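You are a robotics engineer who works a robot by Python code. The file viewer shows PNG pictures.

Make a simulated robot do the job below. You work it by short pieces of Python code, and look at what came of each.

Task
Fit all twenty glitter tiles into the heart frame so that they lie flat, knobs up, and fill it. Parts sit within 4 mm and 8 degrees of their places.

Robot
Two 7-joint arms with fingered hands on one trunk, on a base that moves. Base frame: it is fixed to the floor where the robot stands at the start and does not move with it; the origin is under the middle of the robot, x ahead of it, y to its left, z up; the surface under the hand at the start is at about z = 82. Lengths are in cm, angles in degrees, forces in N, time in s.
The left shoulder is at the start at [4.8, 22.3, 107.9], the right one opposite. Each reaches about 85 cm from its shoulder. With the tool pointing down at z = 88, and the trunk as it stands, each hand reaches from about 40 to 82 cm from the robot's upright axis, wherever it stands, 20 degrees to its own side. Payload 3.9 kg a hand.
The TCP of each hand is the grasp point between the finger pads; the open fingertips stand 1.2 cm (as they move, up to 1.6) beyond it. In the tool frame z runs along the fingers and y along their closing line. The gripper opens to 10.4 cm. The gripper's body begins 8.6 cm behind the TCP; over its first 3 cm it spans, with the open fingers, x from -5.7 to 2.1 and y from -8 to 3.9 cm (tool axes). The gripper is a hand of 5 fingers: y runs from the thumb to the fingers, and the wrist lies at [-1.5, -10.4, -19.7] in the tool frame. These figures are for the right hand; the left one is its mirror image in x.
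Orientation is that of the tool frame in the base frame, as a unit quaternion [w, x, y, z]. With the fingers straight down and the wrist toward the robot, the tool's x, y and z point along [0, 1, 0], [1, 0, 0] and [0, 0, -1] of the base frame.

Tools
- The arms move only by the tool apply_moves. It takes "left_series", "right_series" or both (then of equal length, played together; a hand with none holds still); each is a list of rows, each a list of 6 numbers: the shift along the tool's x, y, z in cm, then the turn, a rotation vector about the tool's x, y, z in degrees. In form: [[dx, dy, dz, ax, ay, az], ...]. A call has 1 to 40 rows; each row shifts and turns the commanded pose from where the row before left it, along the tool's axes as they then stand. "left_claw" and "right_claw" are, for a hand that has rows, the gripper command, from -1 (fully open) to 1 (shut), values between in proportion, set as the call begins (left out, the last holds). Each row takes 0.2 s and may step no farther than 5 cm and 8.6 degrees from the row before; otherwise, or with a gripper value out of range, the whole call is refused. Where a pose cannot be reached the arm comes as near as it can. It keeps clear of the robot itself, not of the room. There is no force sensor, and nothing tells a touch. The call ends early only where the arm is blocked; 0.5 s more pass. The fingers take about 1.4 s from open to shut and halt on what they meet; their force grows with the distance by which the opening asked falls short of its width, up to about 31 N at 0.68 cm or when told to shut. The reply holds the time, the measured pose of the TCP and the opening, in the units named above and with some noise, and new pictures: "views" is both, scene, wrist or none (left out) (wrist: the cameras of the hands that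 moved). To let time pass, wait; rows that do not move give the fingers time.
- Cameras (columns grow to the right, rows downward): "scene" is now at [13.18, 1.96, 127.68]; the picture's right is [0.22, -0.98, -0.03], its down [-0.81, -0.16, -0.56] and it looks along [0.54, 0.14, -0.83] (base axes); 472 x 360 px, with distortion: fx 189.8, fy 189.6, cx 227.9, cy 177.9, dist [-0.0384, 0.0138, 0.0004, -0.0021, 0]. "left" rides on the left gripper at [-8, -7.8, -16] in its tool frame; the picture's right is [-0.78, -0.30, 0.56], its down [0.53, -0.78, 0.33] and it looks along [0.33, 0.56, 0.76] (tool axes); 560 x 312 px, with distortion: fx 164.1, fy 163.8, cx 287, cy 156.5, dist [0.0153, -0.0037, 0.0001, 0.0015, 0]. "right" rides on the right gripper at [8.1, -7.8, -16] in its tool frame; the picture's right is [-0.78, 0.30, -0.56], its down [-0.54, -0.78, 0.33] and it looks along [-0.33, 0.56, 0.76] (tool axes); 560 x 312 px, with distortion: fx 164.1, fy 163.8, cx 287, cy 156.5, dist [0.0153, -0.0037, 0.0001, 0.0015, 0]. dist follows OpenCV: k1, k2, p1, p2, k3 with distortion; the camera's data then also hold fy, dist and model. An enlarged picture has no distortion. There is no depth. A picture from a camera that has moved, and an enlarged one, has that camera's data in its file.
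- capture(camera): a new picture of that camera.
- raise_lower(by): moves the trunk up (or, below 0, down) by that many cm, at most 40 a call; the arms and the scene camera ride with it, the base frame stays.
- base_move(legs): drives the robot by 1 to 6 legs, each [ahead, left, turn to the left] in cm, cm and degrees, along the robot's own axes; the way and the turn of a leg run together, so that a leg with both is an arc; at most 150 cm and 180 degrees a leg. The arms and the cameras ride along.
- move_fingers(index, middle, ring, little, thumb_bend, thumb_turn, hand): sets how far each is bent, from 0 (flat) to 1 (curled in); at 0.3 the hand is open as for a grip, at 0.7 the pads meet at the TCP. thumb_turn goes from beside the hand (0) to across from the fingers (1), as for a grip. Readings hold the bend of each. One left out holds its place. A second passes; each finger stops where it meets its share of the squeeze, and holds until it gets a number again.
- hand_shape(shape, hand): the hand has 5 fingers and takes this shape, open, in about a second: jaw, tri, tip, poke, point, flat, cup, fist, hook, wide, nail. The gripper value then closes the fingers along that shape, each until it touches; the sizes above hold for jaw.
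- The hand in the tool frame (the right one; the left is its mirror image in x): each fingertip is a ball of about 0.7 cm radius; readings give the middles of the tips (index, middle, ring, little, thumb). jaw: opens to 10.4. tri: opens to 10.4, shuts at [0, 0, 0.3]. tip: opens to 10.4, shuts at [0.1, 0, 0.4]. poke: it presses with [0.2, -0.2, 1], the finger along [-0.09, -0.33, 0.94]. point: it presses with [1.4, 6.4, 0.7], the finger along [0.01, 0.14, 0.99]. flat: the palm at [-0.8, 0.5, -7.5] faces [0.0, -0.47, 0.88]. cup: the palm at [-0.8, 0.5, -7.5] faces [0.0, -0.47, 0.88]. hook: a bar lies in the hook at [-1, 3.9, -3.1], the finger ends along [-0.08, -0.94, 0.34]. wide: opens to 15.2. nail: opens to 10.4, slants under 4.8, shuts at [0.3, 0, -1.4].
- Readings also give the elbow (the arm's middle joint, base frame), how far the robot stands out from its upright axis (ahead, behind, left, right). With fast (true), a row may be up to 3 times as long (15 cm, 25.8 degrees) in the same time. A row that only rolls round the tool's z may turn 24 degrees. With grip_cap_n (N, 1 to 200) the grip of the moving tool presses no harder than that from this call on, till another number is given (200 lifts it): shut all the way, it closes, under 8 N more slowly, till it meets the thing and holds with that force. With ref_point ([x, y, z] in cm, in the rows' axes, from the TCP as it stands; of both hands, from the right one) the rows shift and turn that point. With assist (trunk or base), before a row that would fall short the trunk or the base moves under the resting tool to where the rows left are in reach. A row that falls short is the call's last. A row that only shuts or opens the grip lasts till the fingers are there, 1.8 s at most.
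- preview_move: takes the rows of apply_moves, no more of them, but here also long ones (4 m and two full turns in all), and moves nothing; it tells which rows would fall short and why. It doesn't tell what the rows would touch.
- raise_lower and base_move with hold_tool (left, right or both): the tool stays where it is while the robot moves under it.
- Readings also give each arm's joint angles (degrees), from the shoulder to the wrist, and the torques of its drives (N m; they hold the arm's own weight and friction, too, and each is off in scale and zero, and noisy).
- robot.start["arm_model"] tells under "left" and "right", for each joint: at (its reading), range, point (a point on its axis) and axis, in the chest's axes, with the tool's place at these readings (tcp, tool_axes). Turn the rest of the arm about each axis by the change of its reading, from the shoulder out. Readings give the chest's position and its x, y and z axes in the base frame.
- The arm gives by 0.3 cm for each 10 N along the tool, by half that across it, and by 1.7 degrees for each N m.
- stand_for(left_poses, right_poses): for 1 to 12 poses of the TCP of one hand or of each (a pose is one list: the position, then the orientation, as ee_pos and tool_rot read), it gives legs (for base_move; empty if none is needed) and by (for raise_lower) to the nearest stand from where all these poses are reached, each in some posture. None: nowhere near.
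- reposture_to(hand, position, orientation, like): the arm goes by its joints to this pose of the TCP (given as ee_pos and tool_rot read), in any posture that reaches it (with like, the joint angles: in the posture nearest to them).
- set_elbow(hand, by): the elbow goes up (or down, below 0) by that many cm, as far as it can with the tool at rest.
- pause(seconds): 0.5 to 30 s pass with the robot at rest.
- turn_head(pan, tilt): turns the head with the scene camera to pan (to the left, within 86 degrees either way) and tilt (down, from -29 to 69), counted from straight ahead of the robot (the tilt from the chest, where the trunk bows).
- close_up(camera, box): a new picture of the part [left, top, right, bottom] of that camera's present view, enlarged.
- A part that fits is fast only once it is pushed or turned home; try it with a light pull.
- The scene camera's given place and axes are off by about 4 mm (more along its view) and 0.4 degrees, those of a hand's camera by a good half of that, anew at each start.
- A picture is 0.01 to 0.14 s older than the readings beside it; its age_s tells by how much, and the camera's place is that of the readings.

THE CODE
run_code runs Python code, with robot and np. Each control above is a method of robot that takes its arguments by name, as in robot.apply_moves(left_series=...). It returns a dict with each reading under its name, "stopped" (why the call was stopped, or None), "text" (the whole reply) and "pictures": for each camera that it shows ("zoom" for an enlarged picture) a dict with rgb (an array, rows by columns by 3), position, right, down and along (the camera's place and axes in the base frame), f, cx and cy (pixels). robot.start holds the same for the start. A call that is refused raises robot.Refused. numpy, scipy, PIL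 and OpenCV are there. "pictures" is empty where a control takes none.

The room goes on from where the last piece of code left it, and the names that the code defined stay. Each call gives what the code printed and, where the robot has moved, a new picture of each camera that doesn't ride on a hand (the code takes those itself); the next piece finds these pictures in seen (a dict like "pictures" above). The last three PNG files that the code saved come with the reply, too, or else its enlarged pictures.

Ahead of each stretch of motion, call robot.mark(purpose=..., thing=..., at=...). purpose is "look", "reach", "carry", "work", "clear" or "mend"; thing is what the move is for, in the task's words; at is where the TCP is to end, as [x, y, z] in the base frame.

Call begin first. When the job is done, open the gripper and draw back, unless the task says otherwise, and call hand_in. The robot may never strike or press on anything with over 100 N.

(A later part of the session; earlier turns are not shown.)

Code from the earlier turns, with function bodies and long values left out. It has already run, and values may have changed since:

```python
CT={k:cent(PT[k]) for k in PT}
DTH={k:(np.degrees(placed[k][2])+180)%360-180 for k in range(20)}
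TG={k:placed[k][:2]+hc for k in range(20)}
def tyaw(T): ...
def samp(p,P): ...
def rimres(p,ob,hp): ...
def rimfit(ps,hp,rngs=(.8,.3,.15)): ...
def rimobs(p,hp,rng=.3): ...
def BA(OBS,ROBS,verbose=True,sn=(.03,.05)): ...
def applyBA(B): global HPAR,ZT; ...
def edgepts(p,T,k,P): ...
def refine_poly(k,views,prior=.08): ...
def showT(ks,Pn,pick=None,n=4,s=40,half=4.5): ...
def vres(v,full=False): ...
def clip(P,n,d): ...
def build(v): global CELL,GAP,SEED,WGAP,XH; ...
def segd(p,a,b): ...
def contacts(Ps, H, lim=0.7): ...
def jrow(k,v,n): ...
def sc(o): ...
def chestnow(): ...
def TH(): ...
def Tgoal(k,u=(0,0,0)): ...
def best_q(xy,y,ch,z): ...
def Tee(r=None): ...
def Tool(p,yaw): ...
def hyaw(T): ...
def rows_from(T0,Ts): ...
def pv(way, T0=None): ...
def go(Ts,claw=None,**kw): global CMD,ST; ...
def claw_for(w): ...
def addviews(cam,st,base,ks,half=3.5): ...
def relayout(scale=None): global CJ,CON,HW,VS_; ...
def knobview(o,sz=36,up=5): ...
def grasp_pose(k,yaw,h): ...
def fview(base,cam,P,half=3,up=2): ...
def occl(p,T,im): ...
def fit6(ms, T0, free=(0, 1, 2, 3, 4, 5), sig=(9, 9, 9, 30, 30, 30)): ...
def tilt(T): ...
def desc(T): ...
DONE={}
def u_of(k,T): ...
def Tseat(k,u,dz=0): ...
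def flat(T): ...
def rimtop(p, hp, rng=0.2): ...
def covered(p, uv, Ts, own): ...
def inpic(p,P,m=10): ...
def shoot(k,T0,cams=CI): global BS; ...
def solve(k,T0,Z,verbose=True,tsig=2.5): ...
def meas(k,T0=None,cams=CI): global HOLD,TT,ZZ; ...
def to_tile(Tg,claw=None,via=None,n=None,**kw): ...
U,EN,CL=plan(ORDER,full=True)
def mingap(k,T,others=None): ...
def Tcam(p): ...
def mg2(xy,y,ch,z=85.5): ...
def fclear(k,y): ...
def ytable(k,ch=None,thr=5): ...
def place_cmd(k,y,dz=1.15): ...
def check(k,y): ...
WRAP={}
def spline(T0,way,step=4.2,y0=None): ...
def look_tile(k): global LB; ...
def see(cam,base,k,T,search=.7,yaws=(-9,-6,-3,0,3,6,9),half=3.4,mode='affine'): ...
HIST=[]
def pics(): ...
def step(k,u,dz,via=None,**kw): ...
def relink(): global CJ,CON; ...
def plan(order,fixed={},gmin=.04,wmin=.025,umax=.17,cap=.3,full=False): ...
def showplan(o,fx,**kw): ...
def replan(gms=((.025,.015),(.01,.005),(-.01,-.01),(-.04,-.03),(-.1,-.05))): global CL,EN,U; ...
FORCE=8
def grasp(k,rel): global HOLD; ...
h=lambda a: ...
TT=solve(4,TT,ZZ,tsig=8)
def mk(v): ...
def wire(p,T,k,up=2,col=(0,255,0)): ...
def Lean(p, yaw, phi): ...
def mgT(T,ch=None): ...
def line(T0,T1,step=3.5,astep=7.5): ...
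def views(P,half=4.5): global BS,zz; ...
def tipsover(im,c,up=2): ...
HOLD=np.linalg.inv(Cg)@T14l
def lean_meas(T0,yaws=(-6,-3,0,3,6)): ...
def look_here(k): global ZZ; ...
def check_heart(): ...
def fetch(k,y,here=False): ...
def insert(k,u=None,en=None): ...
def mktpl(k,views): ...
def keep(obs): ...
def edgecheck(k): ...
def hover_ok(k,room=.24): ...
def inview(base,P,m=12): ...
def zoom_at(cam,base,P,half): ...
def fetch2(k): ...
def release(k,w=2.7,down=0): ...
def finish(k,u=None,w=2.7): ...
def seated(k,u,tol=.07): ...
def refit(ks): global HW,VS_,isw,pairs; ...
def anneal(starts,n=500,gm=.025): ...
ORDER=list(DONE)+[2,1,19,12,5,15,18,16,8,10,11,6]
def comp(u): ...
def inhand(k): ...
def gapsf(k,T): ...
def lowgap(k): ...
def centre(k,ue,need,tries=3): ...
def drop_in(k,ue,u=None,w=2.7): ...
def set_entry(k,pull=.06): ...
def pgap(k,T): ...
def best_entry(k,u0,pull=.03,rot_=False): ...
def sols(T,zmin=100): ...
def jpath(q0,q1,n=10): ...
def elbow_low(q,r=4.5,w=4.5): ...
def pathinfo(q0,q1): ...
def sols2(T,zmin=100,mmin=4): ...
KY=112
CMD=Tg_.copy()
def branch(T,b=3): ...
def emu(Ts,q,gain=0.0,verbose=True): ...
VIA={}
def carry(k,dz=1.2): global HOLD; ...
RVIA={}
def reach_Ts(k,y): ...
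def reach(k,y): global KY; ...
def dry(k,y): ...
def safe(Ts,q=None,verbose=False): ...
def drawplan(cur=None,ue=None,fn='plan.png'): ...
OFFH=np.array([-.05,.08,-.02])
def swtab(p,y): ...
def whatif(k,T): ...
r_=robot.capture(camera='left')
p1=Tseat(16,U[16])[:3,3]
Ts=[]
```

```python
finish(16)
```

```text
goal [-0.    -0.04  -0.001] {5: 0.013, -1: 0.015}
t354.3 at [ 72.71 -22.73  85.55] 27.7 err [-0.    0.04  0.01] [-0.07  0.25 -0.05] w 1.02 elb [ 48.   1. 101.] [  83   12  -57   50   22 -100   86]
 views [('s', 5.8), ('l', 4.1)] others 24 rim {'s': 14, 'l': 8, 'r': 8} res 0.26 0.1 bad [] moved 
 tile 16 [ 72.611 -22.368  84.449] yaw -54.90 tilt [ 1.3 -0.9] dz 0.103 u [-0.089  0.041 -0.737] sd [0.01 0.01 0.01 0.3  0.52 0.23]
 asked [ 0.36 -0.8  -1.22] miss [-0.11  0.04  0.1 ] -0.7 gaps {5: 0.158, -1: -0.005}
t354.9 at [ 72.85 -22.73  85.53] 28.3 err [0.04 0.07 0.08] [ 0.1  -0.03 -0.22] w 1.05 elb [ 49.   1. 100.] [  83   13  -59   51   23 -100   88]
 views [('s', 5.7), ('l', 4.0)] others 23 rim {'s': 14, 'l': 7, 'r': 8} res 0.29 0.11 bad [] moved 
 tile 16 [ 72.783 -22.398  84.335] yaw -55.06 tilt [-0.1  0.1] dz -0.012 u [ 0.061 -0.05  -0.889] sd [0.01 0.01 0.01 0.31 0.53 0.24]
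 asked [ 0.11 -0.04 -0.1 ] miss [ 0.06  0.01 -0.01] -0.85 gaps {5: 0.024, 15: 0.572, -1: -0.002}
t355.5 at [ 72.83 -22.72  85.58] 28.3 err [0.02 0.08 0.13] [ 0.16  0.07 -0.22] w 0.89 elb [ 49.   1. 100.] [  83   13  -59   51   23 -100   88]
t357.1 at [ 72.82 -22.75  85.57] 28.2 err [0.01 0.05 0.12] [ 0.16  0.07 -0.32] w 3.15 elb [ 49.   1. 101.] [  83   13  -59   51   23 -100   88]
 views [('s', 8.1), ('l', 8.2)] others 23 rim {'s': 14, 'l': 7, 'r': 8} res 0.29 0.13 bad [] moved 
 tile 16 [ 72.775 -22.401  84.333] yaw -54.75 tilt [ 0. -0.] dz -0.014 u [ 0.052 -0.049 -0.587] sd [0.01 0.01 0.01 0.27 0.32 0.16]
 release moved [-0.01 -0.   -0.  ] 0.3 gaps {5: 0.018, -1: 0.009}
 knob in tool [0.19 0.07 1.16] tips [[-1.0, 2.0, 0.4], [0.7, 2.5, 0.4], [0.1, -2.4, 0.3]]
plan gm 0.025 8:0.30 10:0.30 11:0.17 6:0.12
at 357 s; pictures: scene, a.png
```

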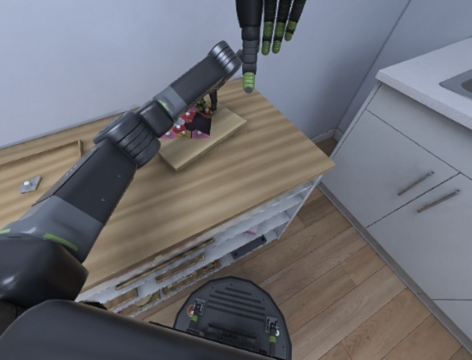

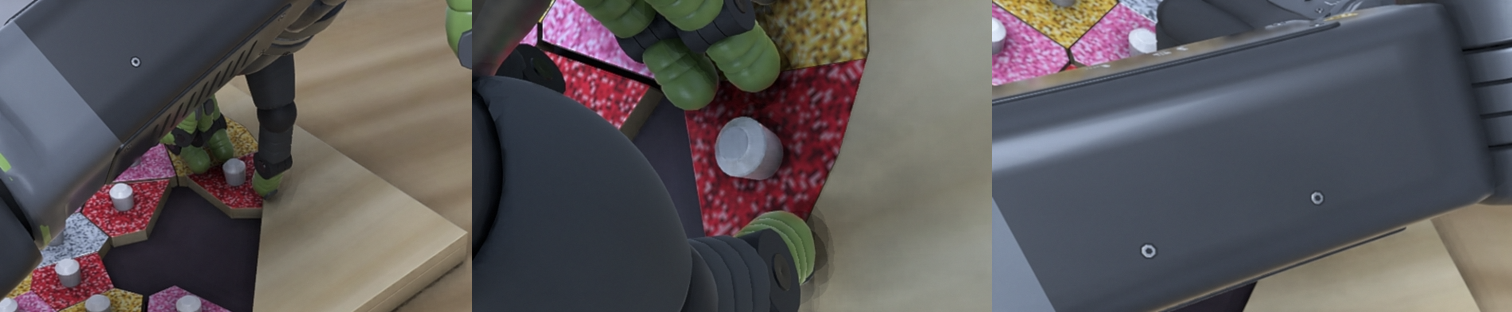

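```python
k=8;ytable(8);dry(8,-65)
print(U[8],EN[8],CL[8],mingap(8,Tseat(8,U[8])));ue=best_entry(8,U[8]+np.r_[EN[8],0],.1);drawplan(8,ue)
```

```text
8 [64. 35.] [ 71.4 -18.6] 34 -140>-106:5/19/0.4 -130>-96:7/34/0.3 -110>-76:18/59/0.5 -100>-66:24/61/0.6 -90>-56:30/61/0.4 -80>-46:35/58/0.3 -70>-36:39/54/0.4 -60>-26:36/52/0.6 -50>-16:33/46/0.9 -40>-6:31/43/1.2 -30>4:29/37/0.9 -20>14:28/35/0.6 -10>24:28/30/0.3 0>34:28/28/0.2 10>44:29/23/0.3 20>54:31/22/0.5 30>64:33/9/0.5
 emu: elbow min 99.0 margins [85. 36. 63. 34. 29. 10. 84.] err 0.0 end [ 78. 110. -84.  78. 135. -65. -73.] [ 31.  45. 111.]
 emu: elbow min 102.0 margins [84. 37. 62. 40. 29. 41. 98.] err 0.0 end [ 82.  40. -69.  80.  52. -70.  44.] [ 52.  16. 102.]
8 -65 True True every row is in reach
[ 0.13260546 -0.00728168 -0.        ] [-0.43935523  0.1770099 ] 0.3 {5: 0.026, 15: 0.084, 16: 0.131, 18: 0.028}
 entry [-0.58  0.33 -0.  ] {16: 0.451, 18: 0.449}
at 357 s; pictures: scene, plan.png
```

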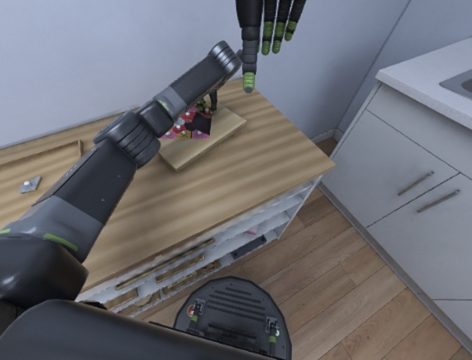

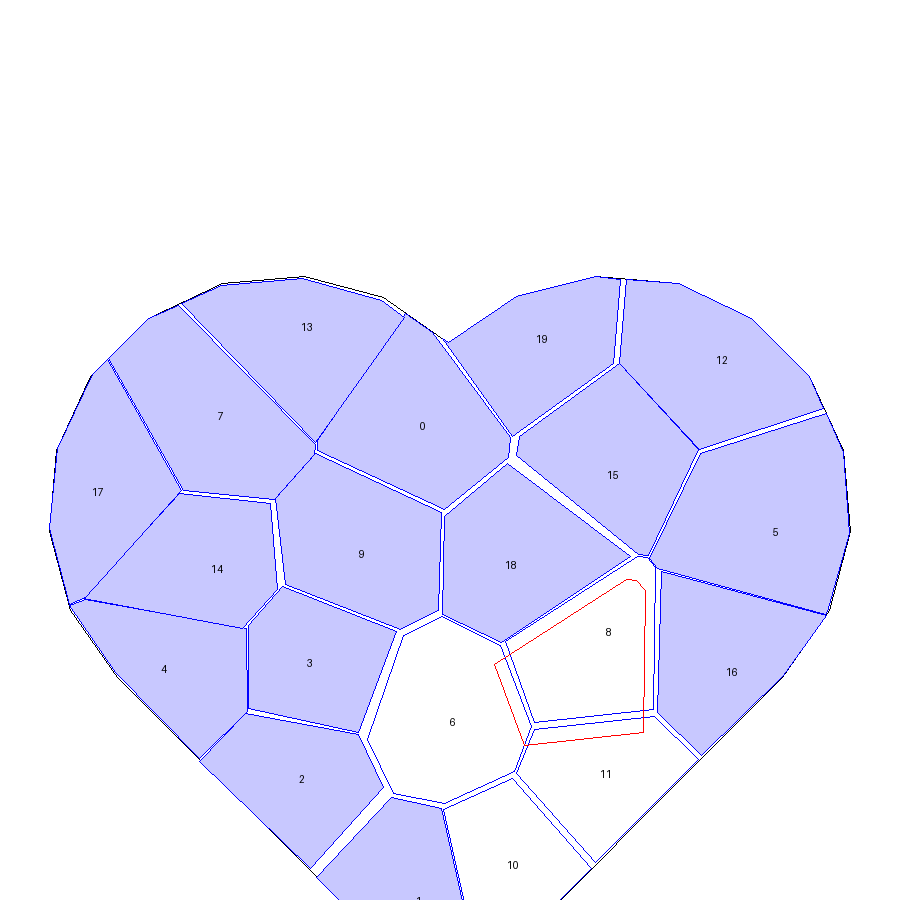

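```python
EN[8]=(ue-U[8])[:2]
if fetch(8,-43) and HIST[-1][0]==8 and hover_ok(8): finish(8)
```

```text
every row is in reach
 emu: elbow min 100.0 margins [85. 31. 61. 31. 41.  9. 84.] err 0.0 end [ 81. 116. -86.  90. 123. -50. -46.] [ 28.  46. 112.]
t362.4 at [63.79 35.02 86.41] -42.9 err [-0.19  0.    0.13] [-0.05  0.11  0.13] w 2.74 elb [ 28.  46. 114.] [ 73 116 -82  91 128 -47 -47]
 views [] others 32 rim {'s': 11, 'r': 16} res 0.29 0.12 bad [] moved 
 seen [(8, 7)] res 0.1 nz [-0.04 -0.06 -0.05  0.03 -0.03 -0.01 -0.    0.   -0.12] in tool [0.18 0.13 2.91]
t363.3 at [64.21 34.83 84.6 ] -42.9 err [ 0.1  -0.03  0.06] [-0.05  0.11  0.13] w 2.67 elb [ 29.  46. 113.] [ 74 115 -85  90 128 -44 -48]
t365.3 at [64.21 34.84 84.62] -42.9 err [ 0.1  -0.02  0.08] [-0.15  0.06  0.13] w 0.43 elb [ 29.  46. 113.] [ 74 115 -85  90 128 -44 -48]
 in hand [ 0.18 -0.15  1.19] turned 3.2 tilt [ 1.  -0.3] area 2.9 0.94 tips [[-0.9, 0.8, 0.4], [1.0, 0.9, 0.4], [0.0, -1.2, 0.3]]
 emu: elbow min 100.0 margins [ 90.  30.  63.  33.  36.  26. 112.] err 0.0 end [ 79.  34. -62.  80.  39. -86.  60.] [ 52.  13. 100.]
t370.4 at [ 70.97 -18.58  86.77] -12.5 err [0.1  0.23 0.02] [ 0.13 -0.34 -0.31] w 0.39 elb [51. 13. 98.] [ 75  32 -54  81  34 -89  56]
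 views [('s', 2.4), ('l', 1.5), ('r', 2.6)] others 32 rim {'s': 7, 'l': 45, 'r': 13} res 0.29 0.19 bad [] moved  13:[ 0.03 -0.    0.03] 17:[ 0.02 -0.01  0.08] 7:[ 0.04 -0.01  0.07] 14:[ 0.03 -0.02  0.04] 4:[ 0.03 -0.02  0.04] 3:[ 0.03 -0.02  0.04] 2:[ 0.03 -0.03  0.02] 1:[ 0.03 -0.02  0.08]
 tile 8 [ 70.942 -18.424  85.566] yaw 34.34 tilt [ 0.1 -1. ] dz 1.219 u [-0.336  0.368  0.521] sd [0.01 0.01 0.02 0.55 0.63 0.35]
 vs expected [0.21 0.13 0.02] 0.5 gaps {15: 0.588, 16: 0.492, 18: 0.242}
U [ 0.133 -0.007 -0.   ] EN [-0.71  0.33] CL 0.3
 goal [ 0.133 -0.007 -0.   ] {5: 0.039, 15: 0.103, 16: 0.138, 18: 0.035}
t372.1 at [ 71.47 -18.97  85.44] -12.3 err [ 0.04 -0.01 -0.1 ] [ 0.02 -0.09  0.38] w 0.42 elb [51. 13. 98.] [ 74  33 -55  80  34 -86  57]
 views [('s', 1.9), ('l', 1.7), ('r', 2.4)] others 31 rim {'s': 7, 'l': 14, 'r': 13} res 0.2 0.12 bad [] moved 
 tile 8 [ 71.455 -18.657  84.362] yaw 33.86 tilt [0.1 0.1] dz 0.015 u [ 0.058 -0.035  0.043] sd [0.01 0.02 0.02 0.66 0.7  0.38]
 asked [ 0.57 -0.18 -1.22] miss [-0.06 -0.05  0.02] 0.04 gaps {5: 0.06, 15: 0.179, 16: 0.101, 18: 0.119}
t372.8 at [ 71.45 -18.95  85.44] -12.3 err [ 0.02  0.01 -0.08] [ 0.02 -0.09  0.38] w 0.49 elb [51. 13. 98.] [ 74  33 -55  80  34 -86  57]
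t374.5 at [ 71.45 -18.94  85.42] -12.3 err [ 0.02  0.02 -0.1 ] [ 0.02 -0.09  0.38] w 2.83 elb [51. 13. 98.] [ 74  33 -55  80  34 -86  57]
 views [('s', 3.1), ('l', 3.0), ('r', 1.7)] others 33 rim {'s': 7, 'l': 14, 'r': 13} res 0.18 0.11 bad [] moved 
 tile 8 [ 71.396 -18.637  84.344] yaw 32.55 tilt [0. 0.] dz -0.003 u [ 0.011  0.005 -1.269] sd [0.01 0.01 0.01 0.54 0.58 0.27]
 release moved [-0.06  0.02 -0.02] -1.31 gaps {5: 0.098, 15: 0.254, 16: 0.13, 18: 0.087}
 knob in tool [ 0.24 -0.13  1.17] tips [[-0.9, 2.1, 0.4], [0.8, 2.1, 0.4], [-0.0, -2.2, 0.3]]
plan gm 0.025 10:0.30 11:0.10 6:0.11
at 375 s; pictures: scene, a.png
```

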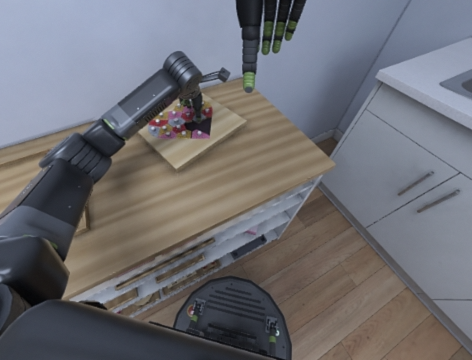

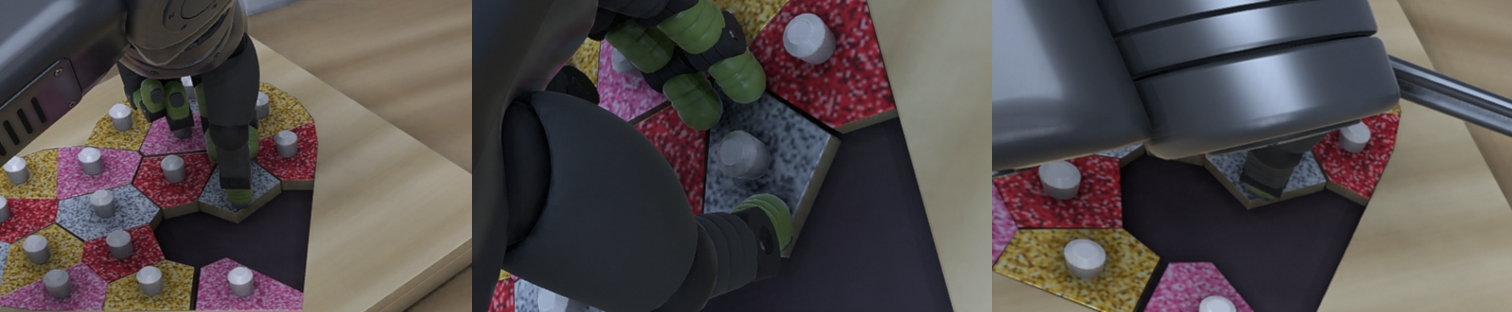

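```python
import itertools
def tryorders(chg={},gm=.015,wm=.01):
    fx={j:u_of(j,Tj) for j,Tj in DONE.items()};fx.update({j:np.array(v,float) for j,v in chg.items()})
    rest=[j for j in range(20) if j not in fx]
    for o in itertools.permutations(rest):
        r=plan([j for j in ORDER if j in fx]+list(o),fx,gmin=gm,wmin=wm,umax=.2,full=True)
        print(o,None if r is None else [(round(float(r[2][j]),3),(r[0][j]*[1,1,57.3]).round(2).tolist()) for j in o])
print({j:(u_of(j,T)*[1,1,57.3]).round(2).tolist() for j,T in DONE.items()})
tryorders();print('8 pushed');tryorders({8:[.14,0,0]});print('8, 18 pushed');tryorders({8:[.15,0,0],18:[.1,.08,.015]})
```

```text
{13: [-0.01, 0.05, -0.72], 17: [0.1, 0.02, -0.43], 7: [0.03, 0.03, -0.3], 14: [0.01, 0.19, -0.75], 4: [0.11, 0.1, -0.38], 0: [0.12, 0.07, 0.12], 9: [0.11, 0.09, -0.03], 3: [0.14, 0.16, -0.6], 2: [0.14, 0.17, 0.92], 1: [-0.06, -0.02, 0.1], 19: [0.09, 0.04, -0.81], 12: [0.04, -0.05, -0.24], 5: [-0.01, -0.02, -0.81], 15: [0.14, -0.09, -0.6], 18: [0.02, 0.1, 0.97], 16: [0.05, -0.05, -0.64], 8: [0.01, 0.01, -1.25]}
(6, 10, 11) [(0.112, [0.15, 0.2, 0.1]), (0.158, [-0.11, 0.06, -0.0]), (0.102, [-0.0, -0.0, -0.0])]
(6, 11, 10) [(0.12, [0.13, 0.2, 0.97]), (0.143, [0.07, -0.13, -0.0]), (0.14, [-0.0, -0.0, -0.0])]
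(10, 6, 11) [(0.3, [-0.11, 0.06, 0.1]), (0.113, [-0.0, 0.1, 0.1]), (0.102, [-0.0, -0.0, -0.0])]
(10, 11, 6) [(0.3, [-0.11, 0.06, 0.1]), (0.102, [-0.0, -0.0, -0.0]), (0.113, [-0.0, -0.0, 0.1])]
(11, 6, 10) [(0.3, [0.07, -0.13, -0.0]), (0.12, [0.14, 0.14, 0.97]), (0.14, [-0.0, -0.0, -0.0])]
(11, 10, 6) [(0.3, [0.07, -0.13, -0.0]), (0.14, [-0.01, -0.0, -0.0]), (0.12, [-0.0, -0.0, 0.97])]
8 pushed
(6, 10, 11) [(0.12, [0.14, 0.17, 0.97]), (0.144, [-0.11, 0.06, -0.0]), (0.17, [-0.0, -0.0, -0.0])]
(6, 11, 10) [(0.12, [0.13, 0.2, 0.97]), (0.177, [0.07, -0.13, -0.0]), (0.14, [-0.0, -0.0, -0.0])]
(10, 6, 11) [(0.3, [-0.05, 0.07, -0.0]), (0.12, [-0.0, 0.2, 0.97]), (0.161, [-0.0, -0.0, -0.0])]
(10, 11, 6) [(0.3, [-0.11, 0.06, -0.0]), (0.17, [-0.0, -0.0, -0.0]), (0.12, [-0.0, -0.0, 0.97])]
(11, 6, 10) [(0.3, [0.07, -0.13, -0.0]), (0.12, [0.14, 0.14, 0.97]), (0.14, [-0.0, -0.0, -0.0])]
(11, 10, 6) [(0.3, [0.07, -0.13, -0.0]), (0.14, [-0.01, -0.0, -0.0]), (0.12, [-0.0, -0.0, 0.97])]
8, 18 pushed
(6, 10, 11) [(0.154, [0.18, 0.12, 0.42]), (0.154, [-0.04, 0.07, -0.0]), (0.165, [-0.0, -0.0, -0.0])]
(6, 11, 10) [(0.151, [0.15, 0.2, 0.1]), (0.186, [0.07, -0.13, -0.0]), (0.14, [-0.0, -0.0, 0.1])]
(10, 6, 11) [(0.3, [-0.06, 0.07, -0.0]), (0.158, [0.03, 0.2, 0.86]), (0.167, [-0.0, -0.0, -0.0])]
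(10, 11, 6) [(0.3, [-0.11, 0.06, -0.0]), (0.174, [-0.0, -0.01, -0.0]), (0.158, [-0.0, -0.0, 0.86])]
(11, 6, 10) [(0.3, [0.07, -0.13, -0.0]), (0.151, [0.16, 0.05, 0.1]), (0.14, [-0.0, -0.0, 0.1])]
(11, 10, 6) [(0.3, [0.07, -0.13, -0.0]), (0.14, [-0.04, -0.0, 0.1]), (0.151, [-0.0, -0.0, 0.1])]
at 375 s; pictures: none, as the robot has not moved
```

```python
ORDER=[j for j in ORDER if j not in (10,11,6)]+[11,10,6];replan()
k=11;ytable(11)
for y in (-90,-80): 
    VIA[11]=[([66,15,90.5],-25)];RVIA[11]=[];dry(11,y)
print(U[11],EN[11],mingap(11,Tseat(11,U[11])));ue=best_entry(11,U[11]+np.r_[EN[11],0],.1);drawplan(11,ue)
```

```text
plan gm 0.025 11:0.30 10:0.13 6:0.12
11 [54.5 51.8] [ 68.  -20.3] 105 -120>-15:6/44/0.3 -110>-5:9/39/0.2 -100>5:12/37/0.1 -90>15:16/31/0.3 -80>25:21/30/0.5 -70>35:26/25/0.3 -60>45:26/24/0.1 -50>55:23/19/0.1 -40>65:19/17/0.3 130>-125:27/12/0.7 140>-115:23/27/1.1 150>-105:19/41/1.5 160>-95:12/53/1.8 170>-85:9/58/2.2
 emu: elbow min 98.0 margins [87. 29. 53. 32. 26. 12. 51.] err 0.0 end [  83.  109.  -94.   44.  138. -101. -121.] [ 31.  45. 110.]
 emu: elbow min 99.0 margins [86. 27. 51. 28. 25.  8. 51.] err 0.0 end [  79.   25.  -64.   76.   31. -104.   87.] [51.  7. 99.]
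11 -90 True False every row is in reach
 emu: elbow min 98.0 margins [83. 26. 52. 30. 27. 18. 61.] err 0.0 end [  87.  113.  -95.   49.  137.  -95. -111.] [ 29.  46. 110.]
 emu: elbow min 101.0 margins [82. 25. 51. 28. 26.  4. 61.] err 0.0 end [  83.   23.  -69.   71.   35. -107.   96.] [ 51.   6. 101.]
11 -80 True False every row is in reach
[ 0.06153711 -0.11022163 -0.        ] [-0.36151683  0.7645677 ] {8: 0.025, 16: 0.037, -1: 0.015}
 entry [-0.46  1.01 -0.  ] {8: 0.44, -1: 0.439}
at 375 s; pictures: scene, plan.png
```

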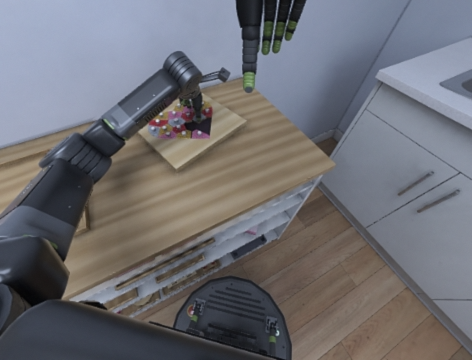

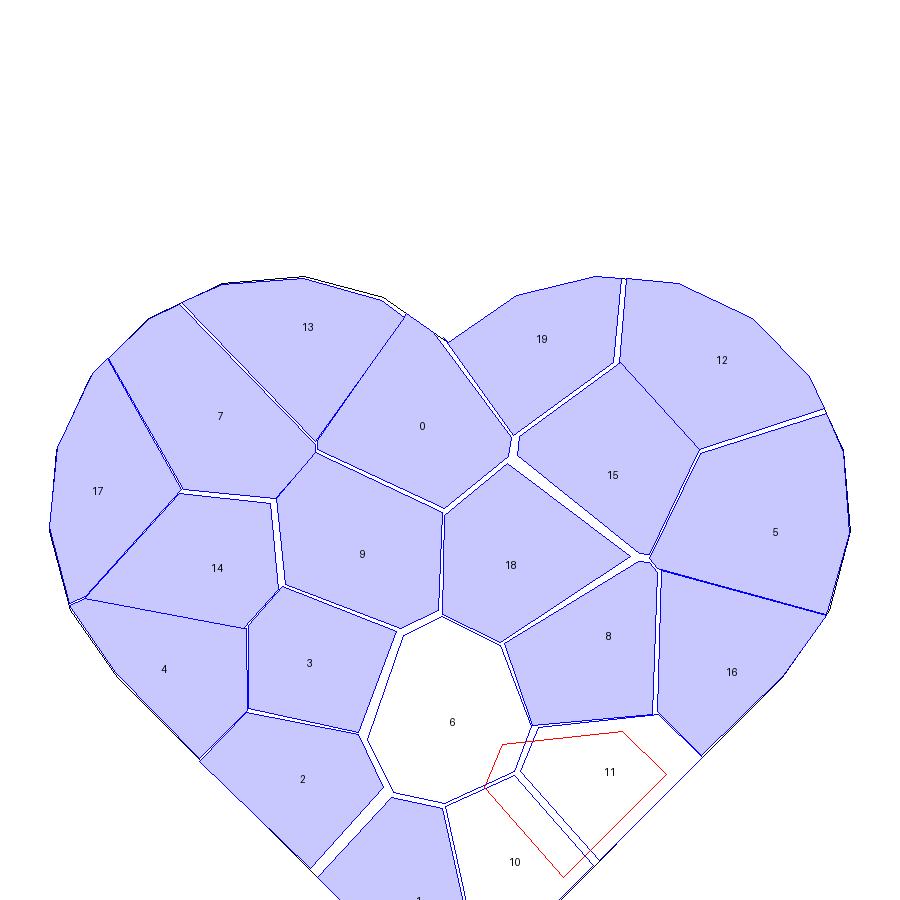

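```python
CZ={}
def carry(k,dz=1.2):
    global HOLD
    Tg=Tseat(k,U[k]+np.r_[EN[k],0],dz);Tn=CMD@HOLD
    C=Tg@np.linalg.inv(flat(Tn))@CMD;p1=C[:3,3]-OFFH;p0=CMD[:3,3]
    y2=KY+DTH[k]+WRAP.get(k,0);y1=y2+(hyaw(C)-y2+180)%360-180
    z1,dy=CZ.get(k,(90.5,0))
    Ts=spline(CMD,[([p0[0],p0[1],90.5],KY)]+VIA.get(k,[])+[([p1[0],p1[1],z1],y1+dy),(p1,y1)],y0=KY)
    if not safe(Ts): print('carry not safe');return
    robot.mark(purpose='carry',thing='glitter tile',at=[float(p1[0]),float(p1[1]),float(p1[2]-dz)])
    if not go(Ts): return
    T0=CMD@HOLD;T0[:3,3]+=OFFH;meas(k,T0);HIST.append((k,'hover',CMD.copy(),TT.copy(),Tee()))
    print(' vs expected',(TT[:3,3]-T0[:3,3]).round(2),round(tyaw(TT)-tyaw(T0),1),'gaps',mingap(k,TT));pics()
CZ[11]=(89.5,-10);VIA[11]=[([64,12,90.5],-25)];OFFH=np.array([.05,.12,0])
EN[11]=(ue-U[11])[:2]
print([(y,round(fclear(11,y),2)) for y in range(10,40,3)])
y=-78;Ts,g=reach_Ts(11,y);safe(Ts);y2=y+DTH[11]
if safe(spline(Tool([g[0],g[1],84.7],y),[([g[0],g[1],90.5],y)]+VIA[11]+[([*TG[11],89.5],y2-10),([*TG[11],86.7],y2)],y0=y),safe.q):
    if fetch(11,y) and HIST[-1][0]==11: print(hover_ok(11),u_of(11,TT)-ue)
```

```text
[(10, np.float64(0.18)), (13, np.float64(0.23)), (16, np.float64(0.29)), (19, np.float64(0.36)), (22, np.float64(0.44)), (25, np.float64(0.52)), (28, np.float64(0.47)), (31, np.float64(0.39)), (34, np.float64(0.31)), (37, np.float64(0.25))]
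 emu: elbow min 98.0 margins [82. 26. 52. 30. 27. 19. 64.] err 0.0 end [  88.  114.  -95.   50.  137.  -94. -108.] [ 29.  46. 110.]
 emu: elbow min 100.0 margins [81. 24. 51. 25. 27.  6. 63.] err 0.0 end [  83.   21.  -67.   70.   33. -109.   96.] [ 51.   5. 101.]
at 375 s; pictures: scene
```

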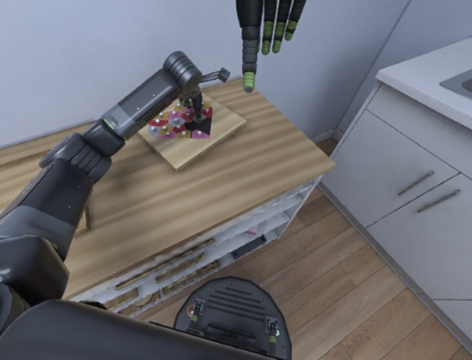

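```python
for y in (140,150): swtab([*CT[11],85],y);swtab([*CT[11],90],y)
for y in (-115,-105): swtab([*TG[11],86],y);swtab([*TG[11],90],y)
for y in (15,25): swtab([*TG[11],86.7],y)
WRAP[11]=-360;RVIA[11]=[([65,22,90],0),([60,42,90],55)];VIA[11]=[([60,42,90.5],55),([65,20,90.5],-10)];CZ.pop(11)
dry(11,148);Ts,g=reach_Ts(11,148);safe(Ts,verbose=True);print(len(Ts))
```

```text
[55. 52. 85.] 140 89:-20j6(12) 90:-22j6(4) 92:-22j6(-5) 94:-20j6(-15) 97:-17j6(-27) 100:-13j6(-40) 103:-8j6(-55) 106:-2j6(107) 109:4j6(87) 113:10j6(68) 115:17j6(50) 118:23j6(34) 120:28j7(21)
[55. 52. 90.] 140 91:-24j6(15) 93:-26j6(5) 95:-27j6(-6) 97:-25j6(-18) 100:-22j6(-32) 103:-18j6(-49) 106:-12j6(-68) 109:-6j6(93) 112:-0j6(74) 115:7j6(58) 118:13j6(44) 121:20j6(31) 123:26j6(21)
[55. 52. 85.] 150 90:-23j6(14) 91:-24j6(6) 93:-24j6(-3) 95:-23j6(-13) 98:-19j6(-24) 100:-15j6(-37) 103:-10j6(-53) 106:-5j6(108) 109:1j6(87) 112:7j6(66) 115:14j6(48) 117:20j6(32) 119:24j7(18)
[55. 52. 90.] 150 93:-27j6(17) 94:-29j6(8) 96:-29j6(-3) 98:-27j6(-15) 100:-24j6(-30) 103:-20j6(-47) 106:-14j6(-67) 109:-9j6(92) 112:-3j6(73) 115:3j6(55) 117:10j6(41) 120:16j6(29) 122:22j6(18)
[ 68. -20.  86.] -115 97:14j6(74) 98:18j6(75) 99:22j6(77) 100:26j6(80) 102:30j6(83) 103:34j6(87) 105:37j6(91) 107:40j5(95) 109:30j5(100) 110:20j5(104) 112:9j5(107) 113:-2j5(111) 115:-13j5(113)
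[ 68. -20.  90.] -115 99:11j6(78) 100:15j6(79) 101:19j6(81) 102:23j6(84) 104:27j6(87) 105:31j6(91) 107:35j6(95) 109:38j6(99) 111:29j5(104) 112:19j5(108) 114:9j5(112) 115:-2j5(115) 117:-13j5(117)
[ 68. -20.  86.] -105 95:17j6(70) 96:21j6(71) 97:26j6(73) 99:31j6(76) 100:35j6(80) 102:40j6(85) 105:45j6(90) 107:44j5(95) 109:34j5(101) 111:23j5(106) 113:12j5(110) 115:0j5(114) 116:-12j5(117)
[ 68. -20.  90.] -105 97:14j6(74) 98:18j6(75) 99:23j6(77) 101:28j6(81) 103:32j6(84) 105:37j6(89) 107:42j6(94) 109:43j5(100) 111:33j5(105) 113:23j5(110) 115:12j5(115) 117:0j5(118) 119:-12j5(121)
[ 68. -20.  87.] 15 90:6j6(62) 92:5j6(64) 93:5j6(68) 96:6j6(72) 98:9j6(77) 101:12j6(83) 104:16j6(89) 107:21j6(96) 110:26j6(103) 113:32j6(109) 116:24j3(115) 119:14j3(120) 121:5j3(124)
[ 68. -20.  87.] 25 91:2j6(64) 93:1j6(67) 94:1j6(70) 96:2j6(74) 99:4j6(79) 101:7j6(84) 104:11j6(90) 107:16j6(96) 110:21j6(102) 113:26j6(108) 116:25j3(114) 118:15j3(118) 120:6j3(122)
 emu: elbow min 98.0 margins [93. 23. 79. 25. 72.  9. 23.] err 0.0 end [  50.  109.  -68.   75.   92. -103.  149.] [ 34.  43. 115.]
 emu: elbow min 100.0 margins [88. 22. 78. 24. 72.  9. 22.] err 0.0 end [ 79.  30. -52.  53.  91. -81. -57.] [ 52.  11. 100.]
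11 148 True True every row is in reach
[ 71. -19.  86.] -13 [ 74.  33. -55.  80.  35. -86.  57.] [51. 13. 98.] 0.0
[ 71. -19.  87.] -13 [ 75.  33. -55.  80.  35. -87.  56.] [51. 12. 98.] 0.0
[ 71. -18.  90.] -12 [ 77.  34. -54.  82.  37. -90.  56.] [52. 13. 99.] 0.0
[ 70. -10.  90.] -10 [ 72.  47. -50.  97.  41. -93.  59.] [51. 21. 99.] 0.0
[69. -1. 90.] -7 [ 65.  62. -45. 108.  47. -91.  61.] [ 48.  29. 100.] 0.0
[67.  7. 90.] -5 [ 59.  79. -43. 115.  54. -82.  63.] [ 44.  36. 104.] 0.0
[66. 15. 90.] -2 [ 56.  97. -48. 118.  62. -67.  63.] [ 38.  42. 111.] 0.0
[65. 23. 90.] 5 [ 57. 112. -58. 119.  66. -56.  64.] [ 32.  44. 116.] 0.0
[63. 29. 90.] 21 [ 58. 118. -62. 119.  64. -59.  76.] [ 29.  44. 118.] 0.0
[62. 35. 90.] 36 [ 58. 122. -66. 118.  64. -63.  85.] [ 27.  45. 119.] 0.0
[60. 40. 90.] 52 [ 57. 124. -67. 114.  65. -68.  94.] [ 26.  44. 119.] 0.0
[59. 43. 90.] 68 [ 56. 122. -67. 111.  67. -76. 105.] [ 27.  44. 119.] 0.0
[58. 45. 90.] 84 [ 55. 120. -65. 106.  71. -85. 114.] [ 28.  44. 119.] 0.0
[57. 47. 90.] 100 [ 54. 118. -64. 100.  75. -93. 124.] [ 30.  44. 118.] 0.0
[56. 48. 90.] 116 [ 53. 115. -64.  93.  80. -99. 132.] [ 31.  44. 117.] 0.0
[55. 50. 90.] 132 [  52.  113.  -64.   84.   85. -104.  140.] [ 32.  44. 116.] 0.0
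[55. 52. 88.] 147 [  51.  110.  -65.   75.   91. -106.  148.] [ 33.  43. 116.] 0.0
[55. 52. 86.] 148 [  50.  109.  -68.   75.   92. -103.  149.] [ 34.  43. 115.] 0.0
[55. 52. 86.] 148 [  50.  109.  -68.   75.   92. -103.  149.] [ 34.  43. 115.] 0.0
 emu: elbow min 98.0 margins [93. 23. 79. 25. 72.  9. 23.] err 0.0 end [  50.  109.  -68.   75.   92. -103.  149.] [ 34.  43. 115.]
35
at 375 s; pictures: scene
```

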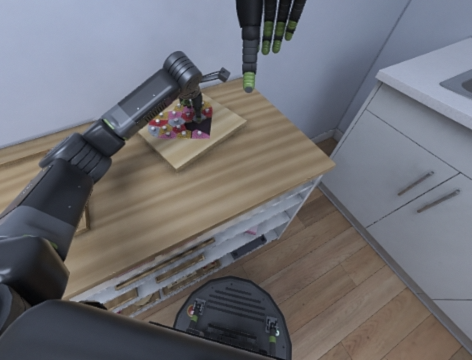

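```python
if fetch(11,146) and HIST[-1][0]==11: print(hover_ok(11),u_of(11,TT)-ue)
```

```text
every row is in reach
 emu: elbow min 98.0 margins [93. 23. 78. 25. 73.  9. 24.] err 0.0 end [  51.  109.  -69.   76.   91. -103.  148.] [ 33.  43. 115.]
t382.8 at [54.54 51.79 86.24] 145.7 err [ 0.02 -0.   -0.04] [-0.1  -0.05 -0.31] w 2.8 elb [ 33.  43. 116.] [  46  110  -66   77   93 -101  148]
 views [] others 34 rim {'s': 11, 'r': 15} res 0.3 0.18 bad [] moved  5:[ 0.01 -0.02 -0.  ]
 seen [(11, 8), (6, 16), (10, 9)] res 0.17 nz [-0.19 -0.23  0.06  0.04 -0.04 -0.06 -0.01  0.01 -0.07] in tool [ 0.12 -0.39  2.9 ]
t383.7 at [54.81 51.78 84.56] 145.7 err [-0.01  0.09  0.01] [-0.1  -0.05 -0.31] w 2.69 elb [ 34.  43. 115.] [ 45 109 -67  76  93 -99 149]
t384.7 at [54.69 51.82 84.68] 145.7 err [-0.13  0.13  0.13] [-0.1  -0.05 -0.31] w 0.69 elb [ 34.  43. 116.] [ 45 109 -67  76  93 -99 149]
 in hand [ 0.19 -0.11  1.25] turned 0.3 tilt [-0.1 -0.1] area 3.7 0.89 tips [[-0.9, 1.2, 0.4], [0.9, 0.9, 0.5], [0.0, -1.4, 0.5]]
 emu: elbow min 100.0 margins [89. 22. 81. 25. 71. 11. 23.] err 0.0 end [ 79.  31. -50.  55.  90. -84. -57.] [ 51.  11. 100.]
t393.4 at [ 66.88 -19.54  86.74] -109.5 err [-0.02  0.15 -0.06] [-0.21  0.15  0.14] w 0.57 elb [51. 11. 99.] [ 77  30 -45  57  87 -86 -56]
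 views [('s', 3.2), ('l', 3.6), ('r', 3.9)] others 42 rim {'s': 7, 'l': 13, 'r': 13} res 0.37 0.17 bad [] moved  12:[-0.02  0.02 -0.03] 5:[-0.02  0.03  0.02] 15:[-0.02  0.02 -0.04]
 tile 11 [ 66.813 -19.502  85.638] yaw 104.56 tilt [-0.9  0.8] dz 1.291 u [-0.781  1.141 -0.311] sd [0.01 0.01 0.02 0.45 0.46 0.21]
 vs expected [-0.35  0.01  0.09] -0.3 gaps {-1: 0.291}
U [ 0.062 -0.11  -0.   ] EN [-0.52  1.12] CL 0.3
True [-0.32280318  0.13173429 -0.00542794]
at 393 s; pictures: scene, a.png
```

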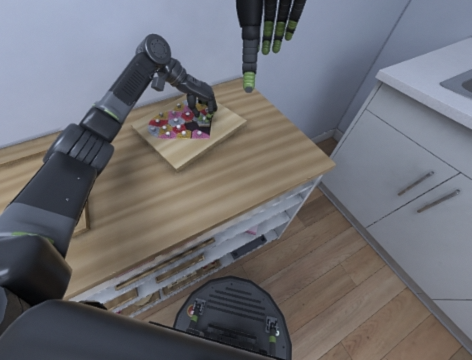

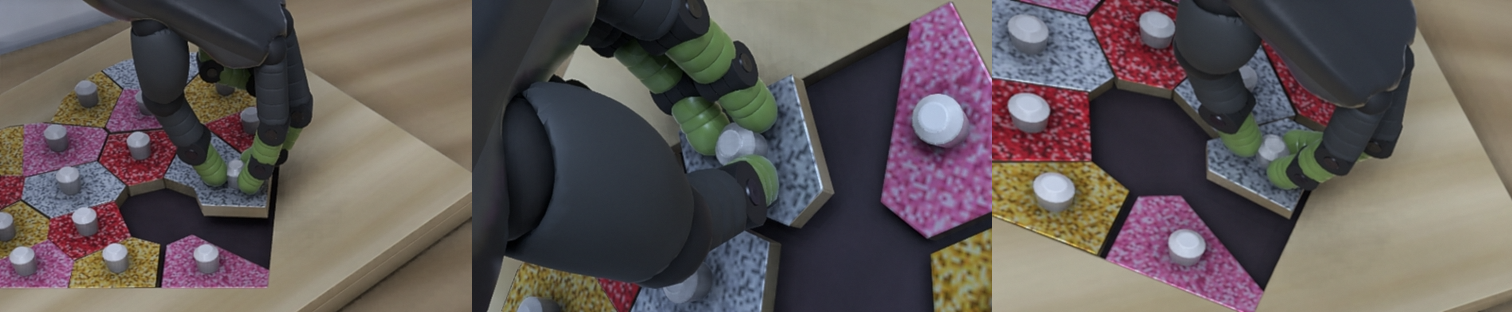

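```python
u=np.array([.11,-.12,0]);print(mingap(11,Tseat(11,u)));insert(11,u);whatif(11,TT)
```

```text
{8: -0.022, 16: -0.009, -1: 0.042}
t395.5 at [ 68.14 -20.57  85.57] -109.3 err [-0.06 -0.01  0.07] [-0.07  0.19 -0.05] w 0.59 elb [ 51.   9. 100.] [ 79  26 -46  47  86 -87 -61]
 views [('s', 3.3), ('l', 3.8), ('r', 3.8)] others 43 rim {'s': 3, 'l': 14, 'r': 11} res 0.35 0.22 bad [] moved 
 tile 11 [ 68.101 -20.337  84.336] yaw 103.44 tilt [ 0.2 -0.1] dz -0.011 u [ 0.119 -0.103 -1.433] sd [0.01 0.01 0.02 0.42 0.42 0.2 ]
 asked [ 1.29 -0.85 -1.29] miss [ 0.    0.02 -0.01] -1.43 gaps {8: -0.017, 16: 0.007, -1: -0.001}
{10: 0.135, 6: 0.121}
at 396 s; pictures: scene, a.png
```

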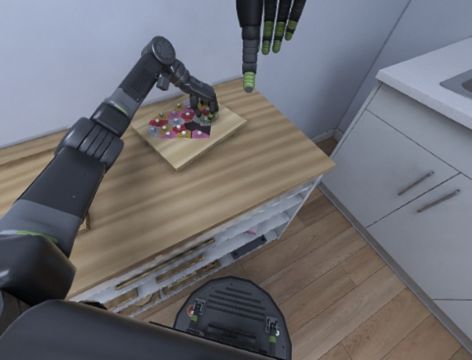

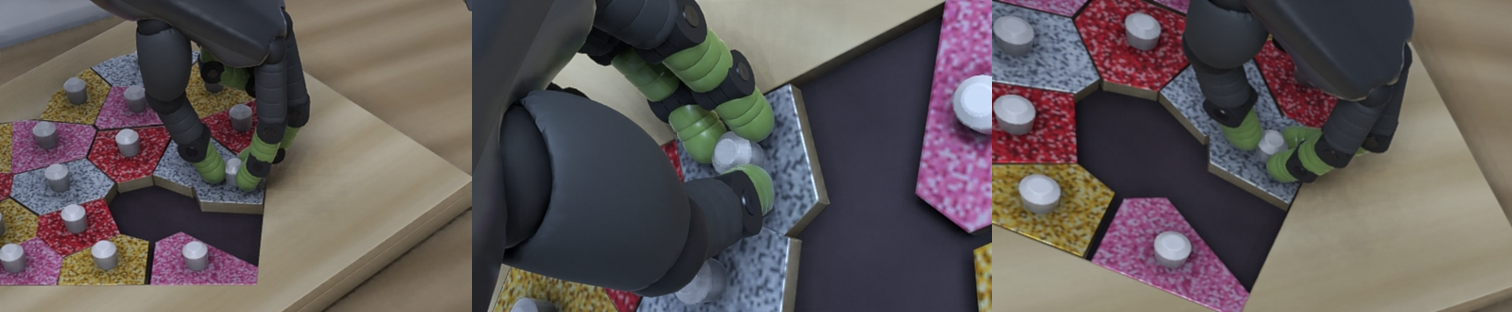

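```python
release(11,2.7,0)
k=10;ytable(10);print(U[10],EN[10],CL[10]);ue=best_entry(10,U[10]+np.r_[EN[10],0],.02,True);drawplan(10,ue)
```

```text
t396.2 at [ 68.17 -20.56  85.57] -109.3 err [-0.03 -0.    0.07] [-0.09  0.08 -0.05] w 0.68 elb [ 51.   9. 100.] [ 79  26 -46  47  86 -87 -61]
t398.0 at [ 68.18 -20.59  85.59] -109.5 err [-0.02 -0.03  0.09] [-0.09  0.08 -0.17] w 2.88 elb [ 51.   9. 100.] [ 79  26 -46  47  86 -87 -61]
 views [('s', 6.5), ('l', 7.3), ('r', 7.4)] others 43 rim {'s': 3, 'l': 12, 'r': 11} res 0.34 0.26 bad [] moved 
 tile 11 [ 68.104 -20.352  84.344] yaw 103.85 tilt [ 0.1 -0.1] dz -0.003 u [ 0.116 -0.118 -1.022] sd [0.01 0.01 0.01 0.31 0.27 0.13]
 release moved [ 0.   -0.01  0.01] 0.41 gaps {8: -0.008, 16: -0.01, -1: 0.005}
 knob in tool [ 0.22 -0.    1.17] tips [[-0.9, 2.0, 0.4], [0.9, 2.2, 0.4], [-0.0, -2.2, 0.3]]
plan gm 0.025 10:0.14 6:0.12
10 [53.9 60.4] [ 64.3 -18.6] -82 -50>-132:8/34/2.1 -40>-122:21/39/1.8 -30>-112:24/46/1.5 -20>-102:20/52/1.1 -10>-92:17/57/0.7 0>-82:16/60/0.3 10>-72:15/61/-0.0 20>-62:15/59/-0.3 30>-52:15/55/-0.4 40>-42:15/54/-0.3 50>-32:15/49/-0.0 60>-22:16/43/0.3 70>-12:18/40/0.6 80>-2:20/35/0.5 90>8:23/32/0.6 100>18:26/29/0.7 110>28:29/26/1.0 120>38:31/23/1.4 130>48:33/22/1.3 140>58:29/17/0.9 150>68:20/17/0.5 160>78:15/13/0.2 170>88:8/10/-0.2
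[-0.01533947 -0.         -0.        ] [0.14724886 0.00312633] 0.1449098304496273
 entry [0.14 0.01 0.09] {1: 0.141, 11: 0.144, -1: 0.158}
at 398 s; pictures: scene, a.png, plan.png
```

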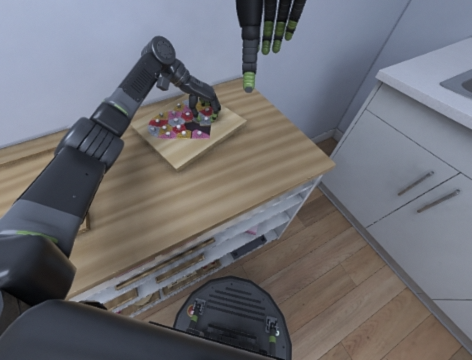

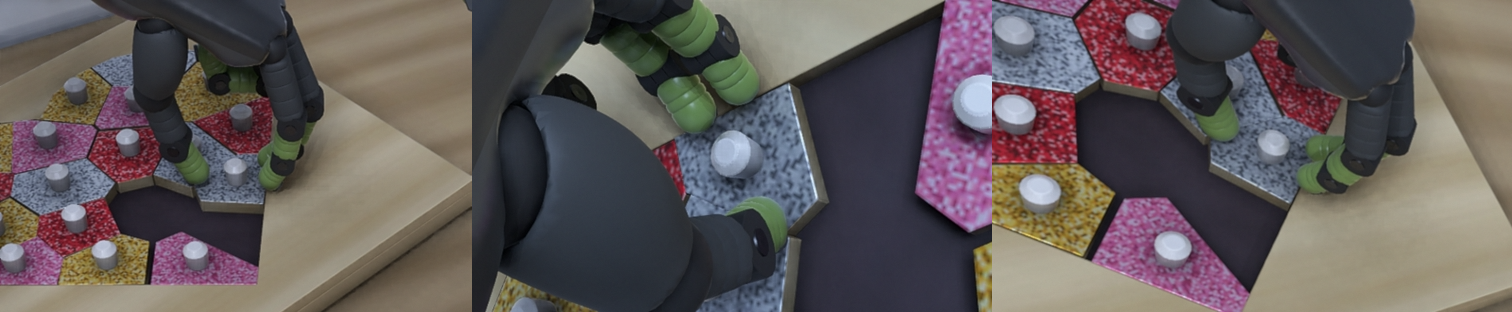

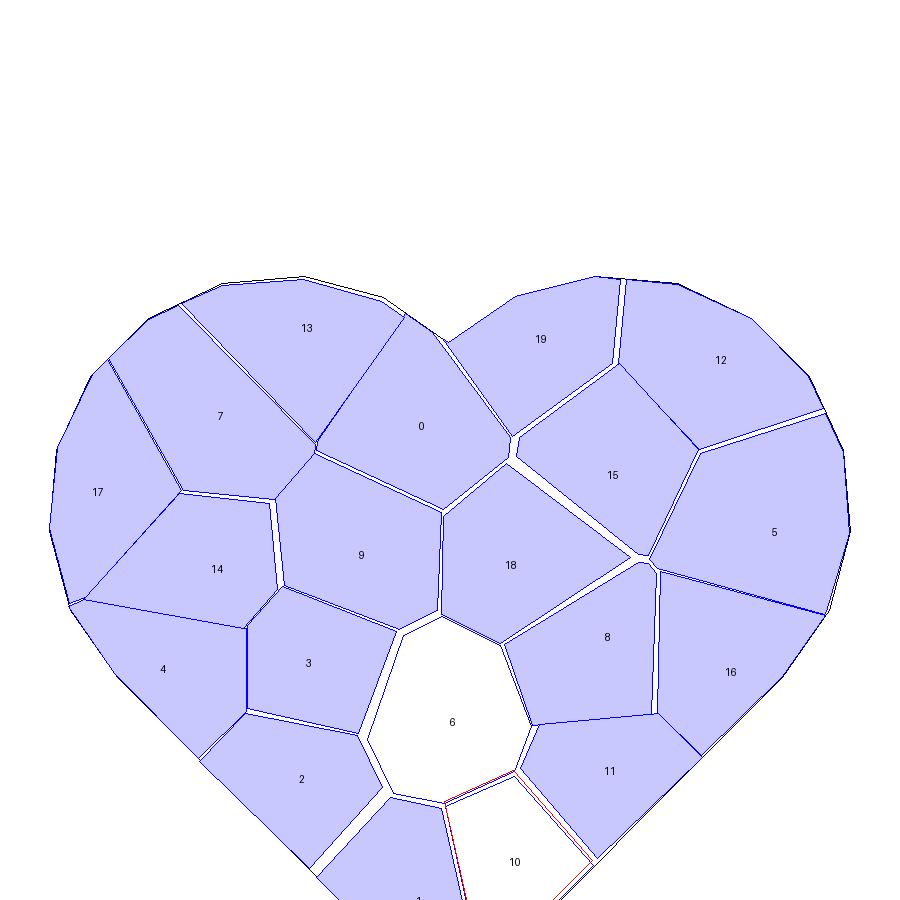

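```python
ue[2]=0;EN[10]=(ue-U[10])[:2];OFFH=np.array([-.2,.1,.03])
dry(10,-25)
if fetch(10,-25) and HIST[-1][0]==10: print(hover_ok(10,.1),u_of(10,TT)-ue)
```

```text
emu: elbow min 99.0 margins [88. 17. 47. 40. 14. 25. 96.] err 0.0 end [  80.  125. -100.   55.  150.  -63.  -76.] [ 23.  47. 113.]
 emu: elbow min 99.0 margins [89. 16. 45. 35. 14. 32. 95.] err 0.0 end [ 75.  38. -53.  69.  93. -79. -49.] [52. 15. 99.]
10 -25 True True every row is in reach
every row is in reach
 emu: elbow min 99.0 margins [88. 17. 47. 40. 14. 25. 96.] err 0.0 end [  80.  125. -100.   55.  150.  -63.  -76.] [ 23.  47. 113.]
t403.9 at [53.65 60.64 86.21] -24.9 err [-0.25  0.19 -0.07] [-0.22  0.13  0.09] w 2.81 elb [ 22.  47. 111.] [ 88 126 -97  57 138 -65 -71]
 views [] others 36 rim {'s': 3, 'r': 11} res 0.26 0.1 bad [] moved 
 seen [(10, 8), (6, 14)] res 0.09 nz [-0.06 -0.1  -0.05  0.06 -0.02 -0.01 -0.   -0.01 -0.03] in tool [0.05 0.33 2.79]
t405.0 at [53.96 60.33 84.76] -24.9 err [-0.25  0.2   0.1 ] [-0.22  0.13  0.09] w 2.75 elb [ 22.  47. 110.] [  90  125 -100   57  138  -64  -72]
t407.6 at [54.14 60.2  84.7 ] -24.9 err [-0.07  0.07  0.04] [-0.16  0.04  0.09] w 0.57 elb [ 22.  47. 110.] [  90  125 -100   57  138  -63  -71]
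 in hand [ 0.2  -0.11  1.18] turned 5.6 tilt [-0.   0.4] area 2.9 0.96 tips [[-0.9, 0.7, 0.4], [0.8, 1.0, 0.4], [-0.1, -1.2, 0.3]]
 emu: elbow min 102.0 margins [ 81.  17.  48.  37.  26.  36. 101.] err 0.0 end [ 84.  38. -66.  63. 104. -77. -57.] [ 52.  15. 102.]
t413.1 at [ 64.51 -18.72  86.76] -112.8 err [ 0.08 -0.09  0.06] [-0.22  0.05  0.06] w 0.63 elb [ 52.  14. 101.] [ 81  37 -59  64  99 -80 -55]
 views [('s', 4.3), ('l', 2.8), ('r', 3.2)] others 42 rim {'s': 0, 'l': 0, 'r': 0} res 0.28 None bad [] moved 
 tile 10 [ 64.413 -18.605  85.523] yaw -79.90 tilt [ 1.4 -1.8] dz 1.176 u [ 0.107 -0.06   2.115] sd [0.01 0.01 0.02 0.42 0.6  0.21]
 vs expected [-0.01 -0.08 -0.02] 2.1 gaps {1: 0.131, 11: 0.056, -1: -0.03}
U [-0.015 -0.    -0.   ] EN [0.16 0.01] CL 0.14
True [-0.03811461 -0.07538106  0.03691039]
at 413 s; pictures: scene, a.png
```

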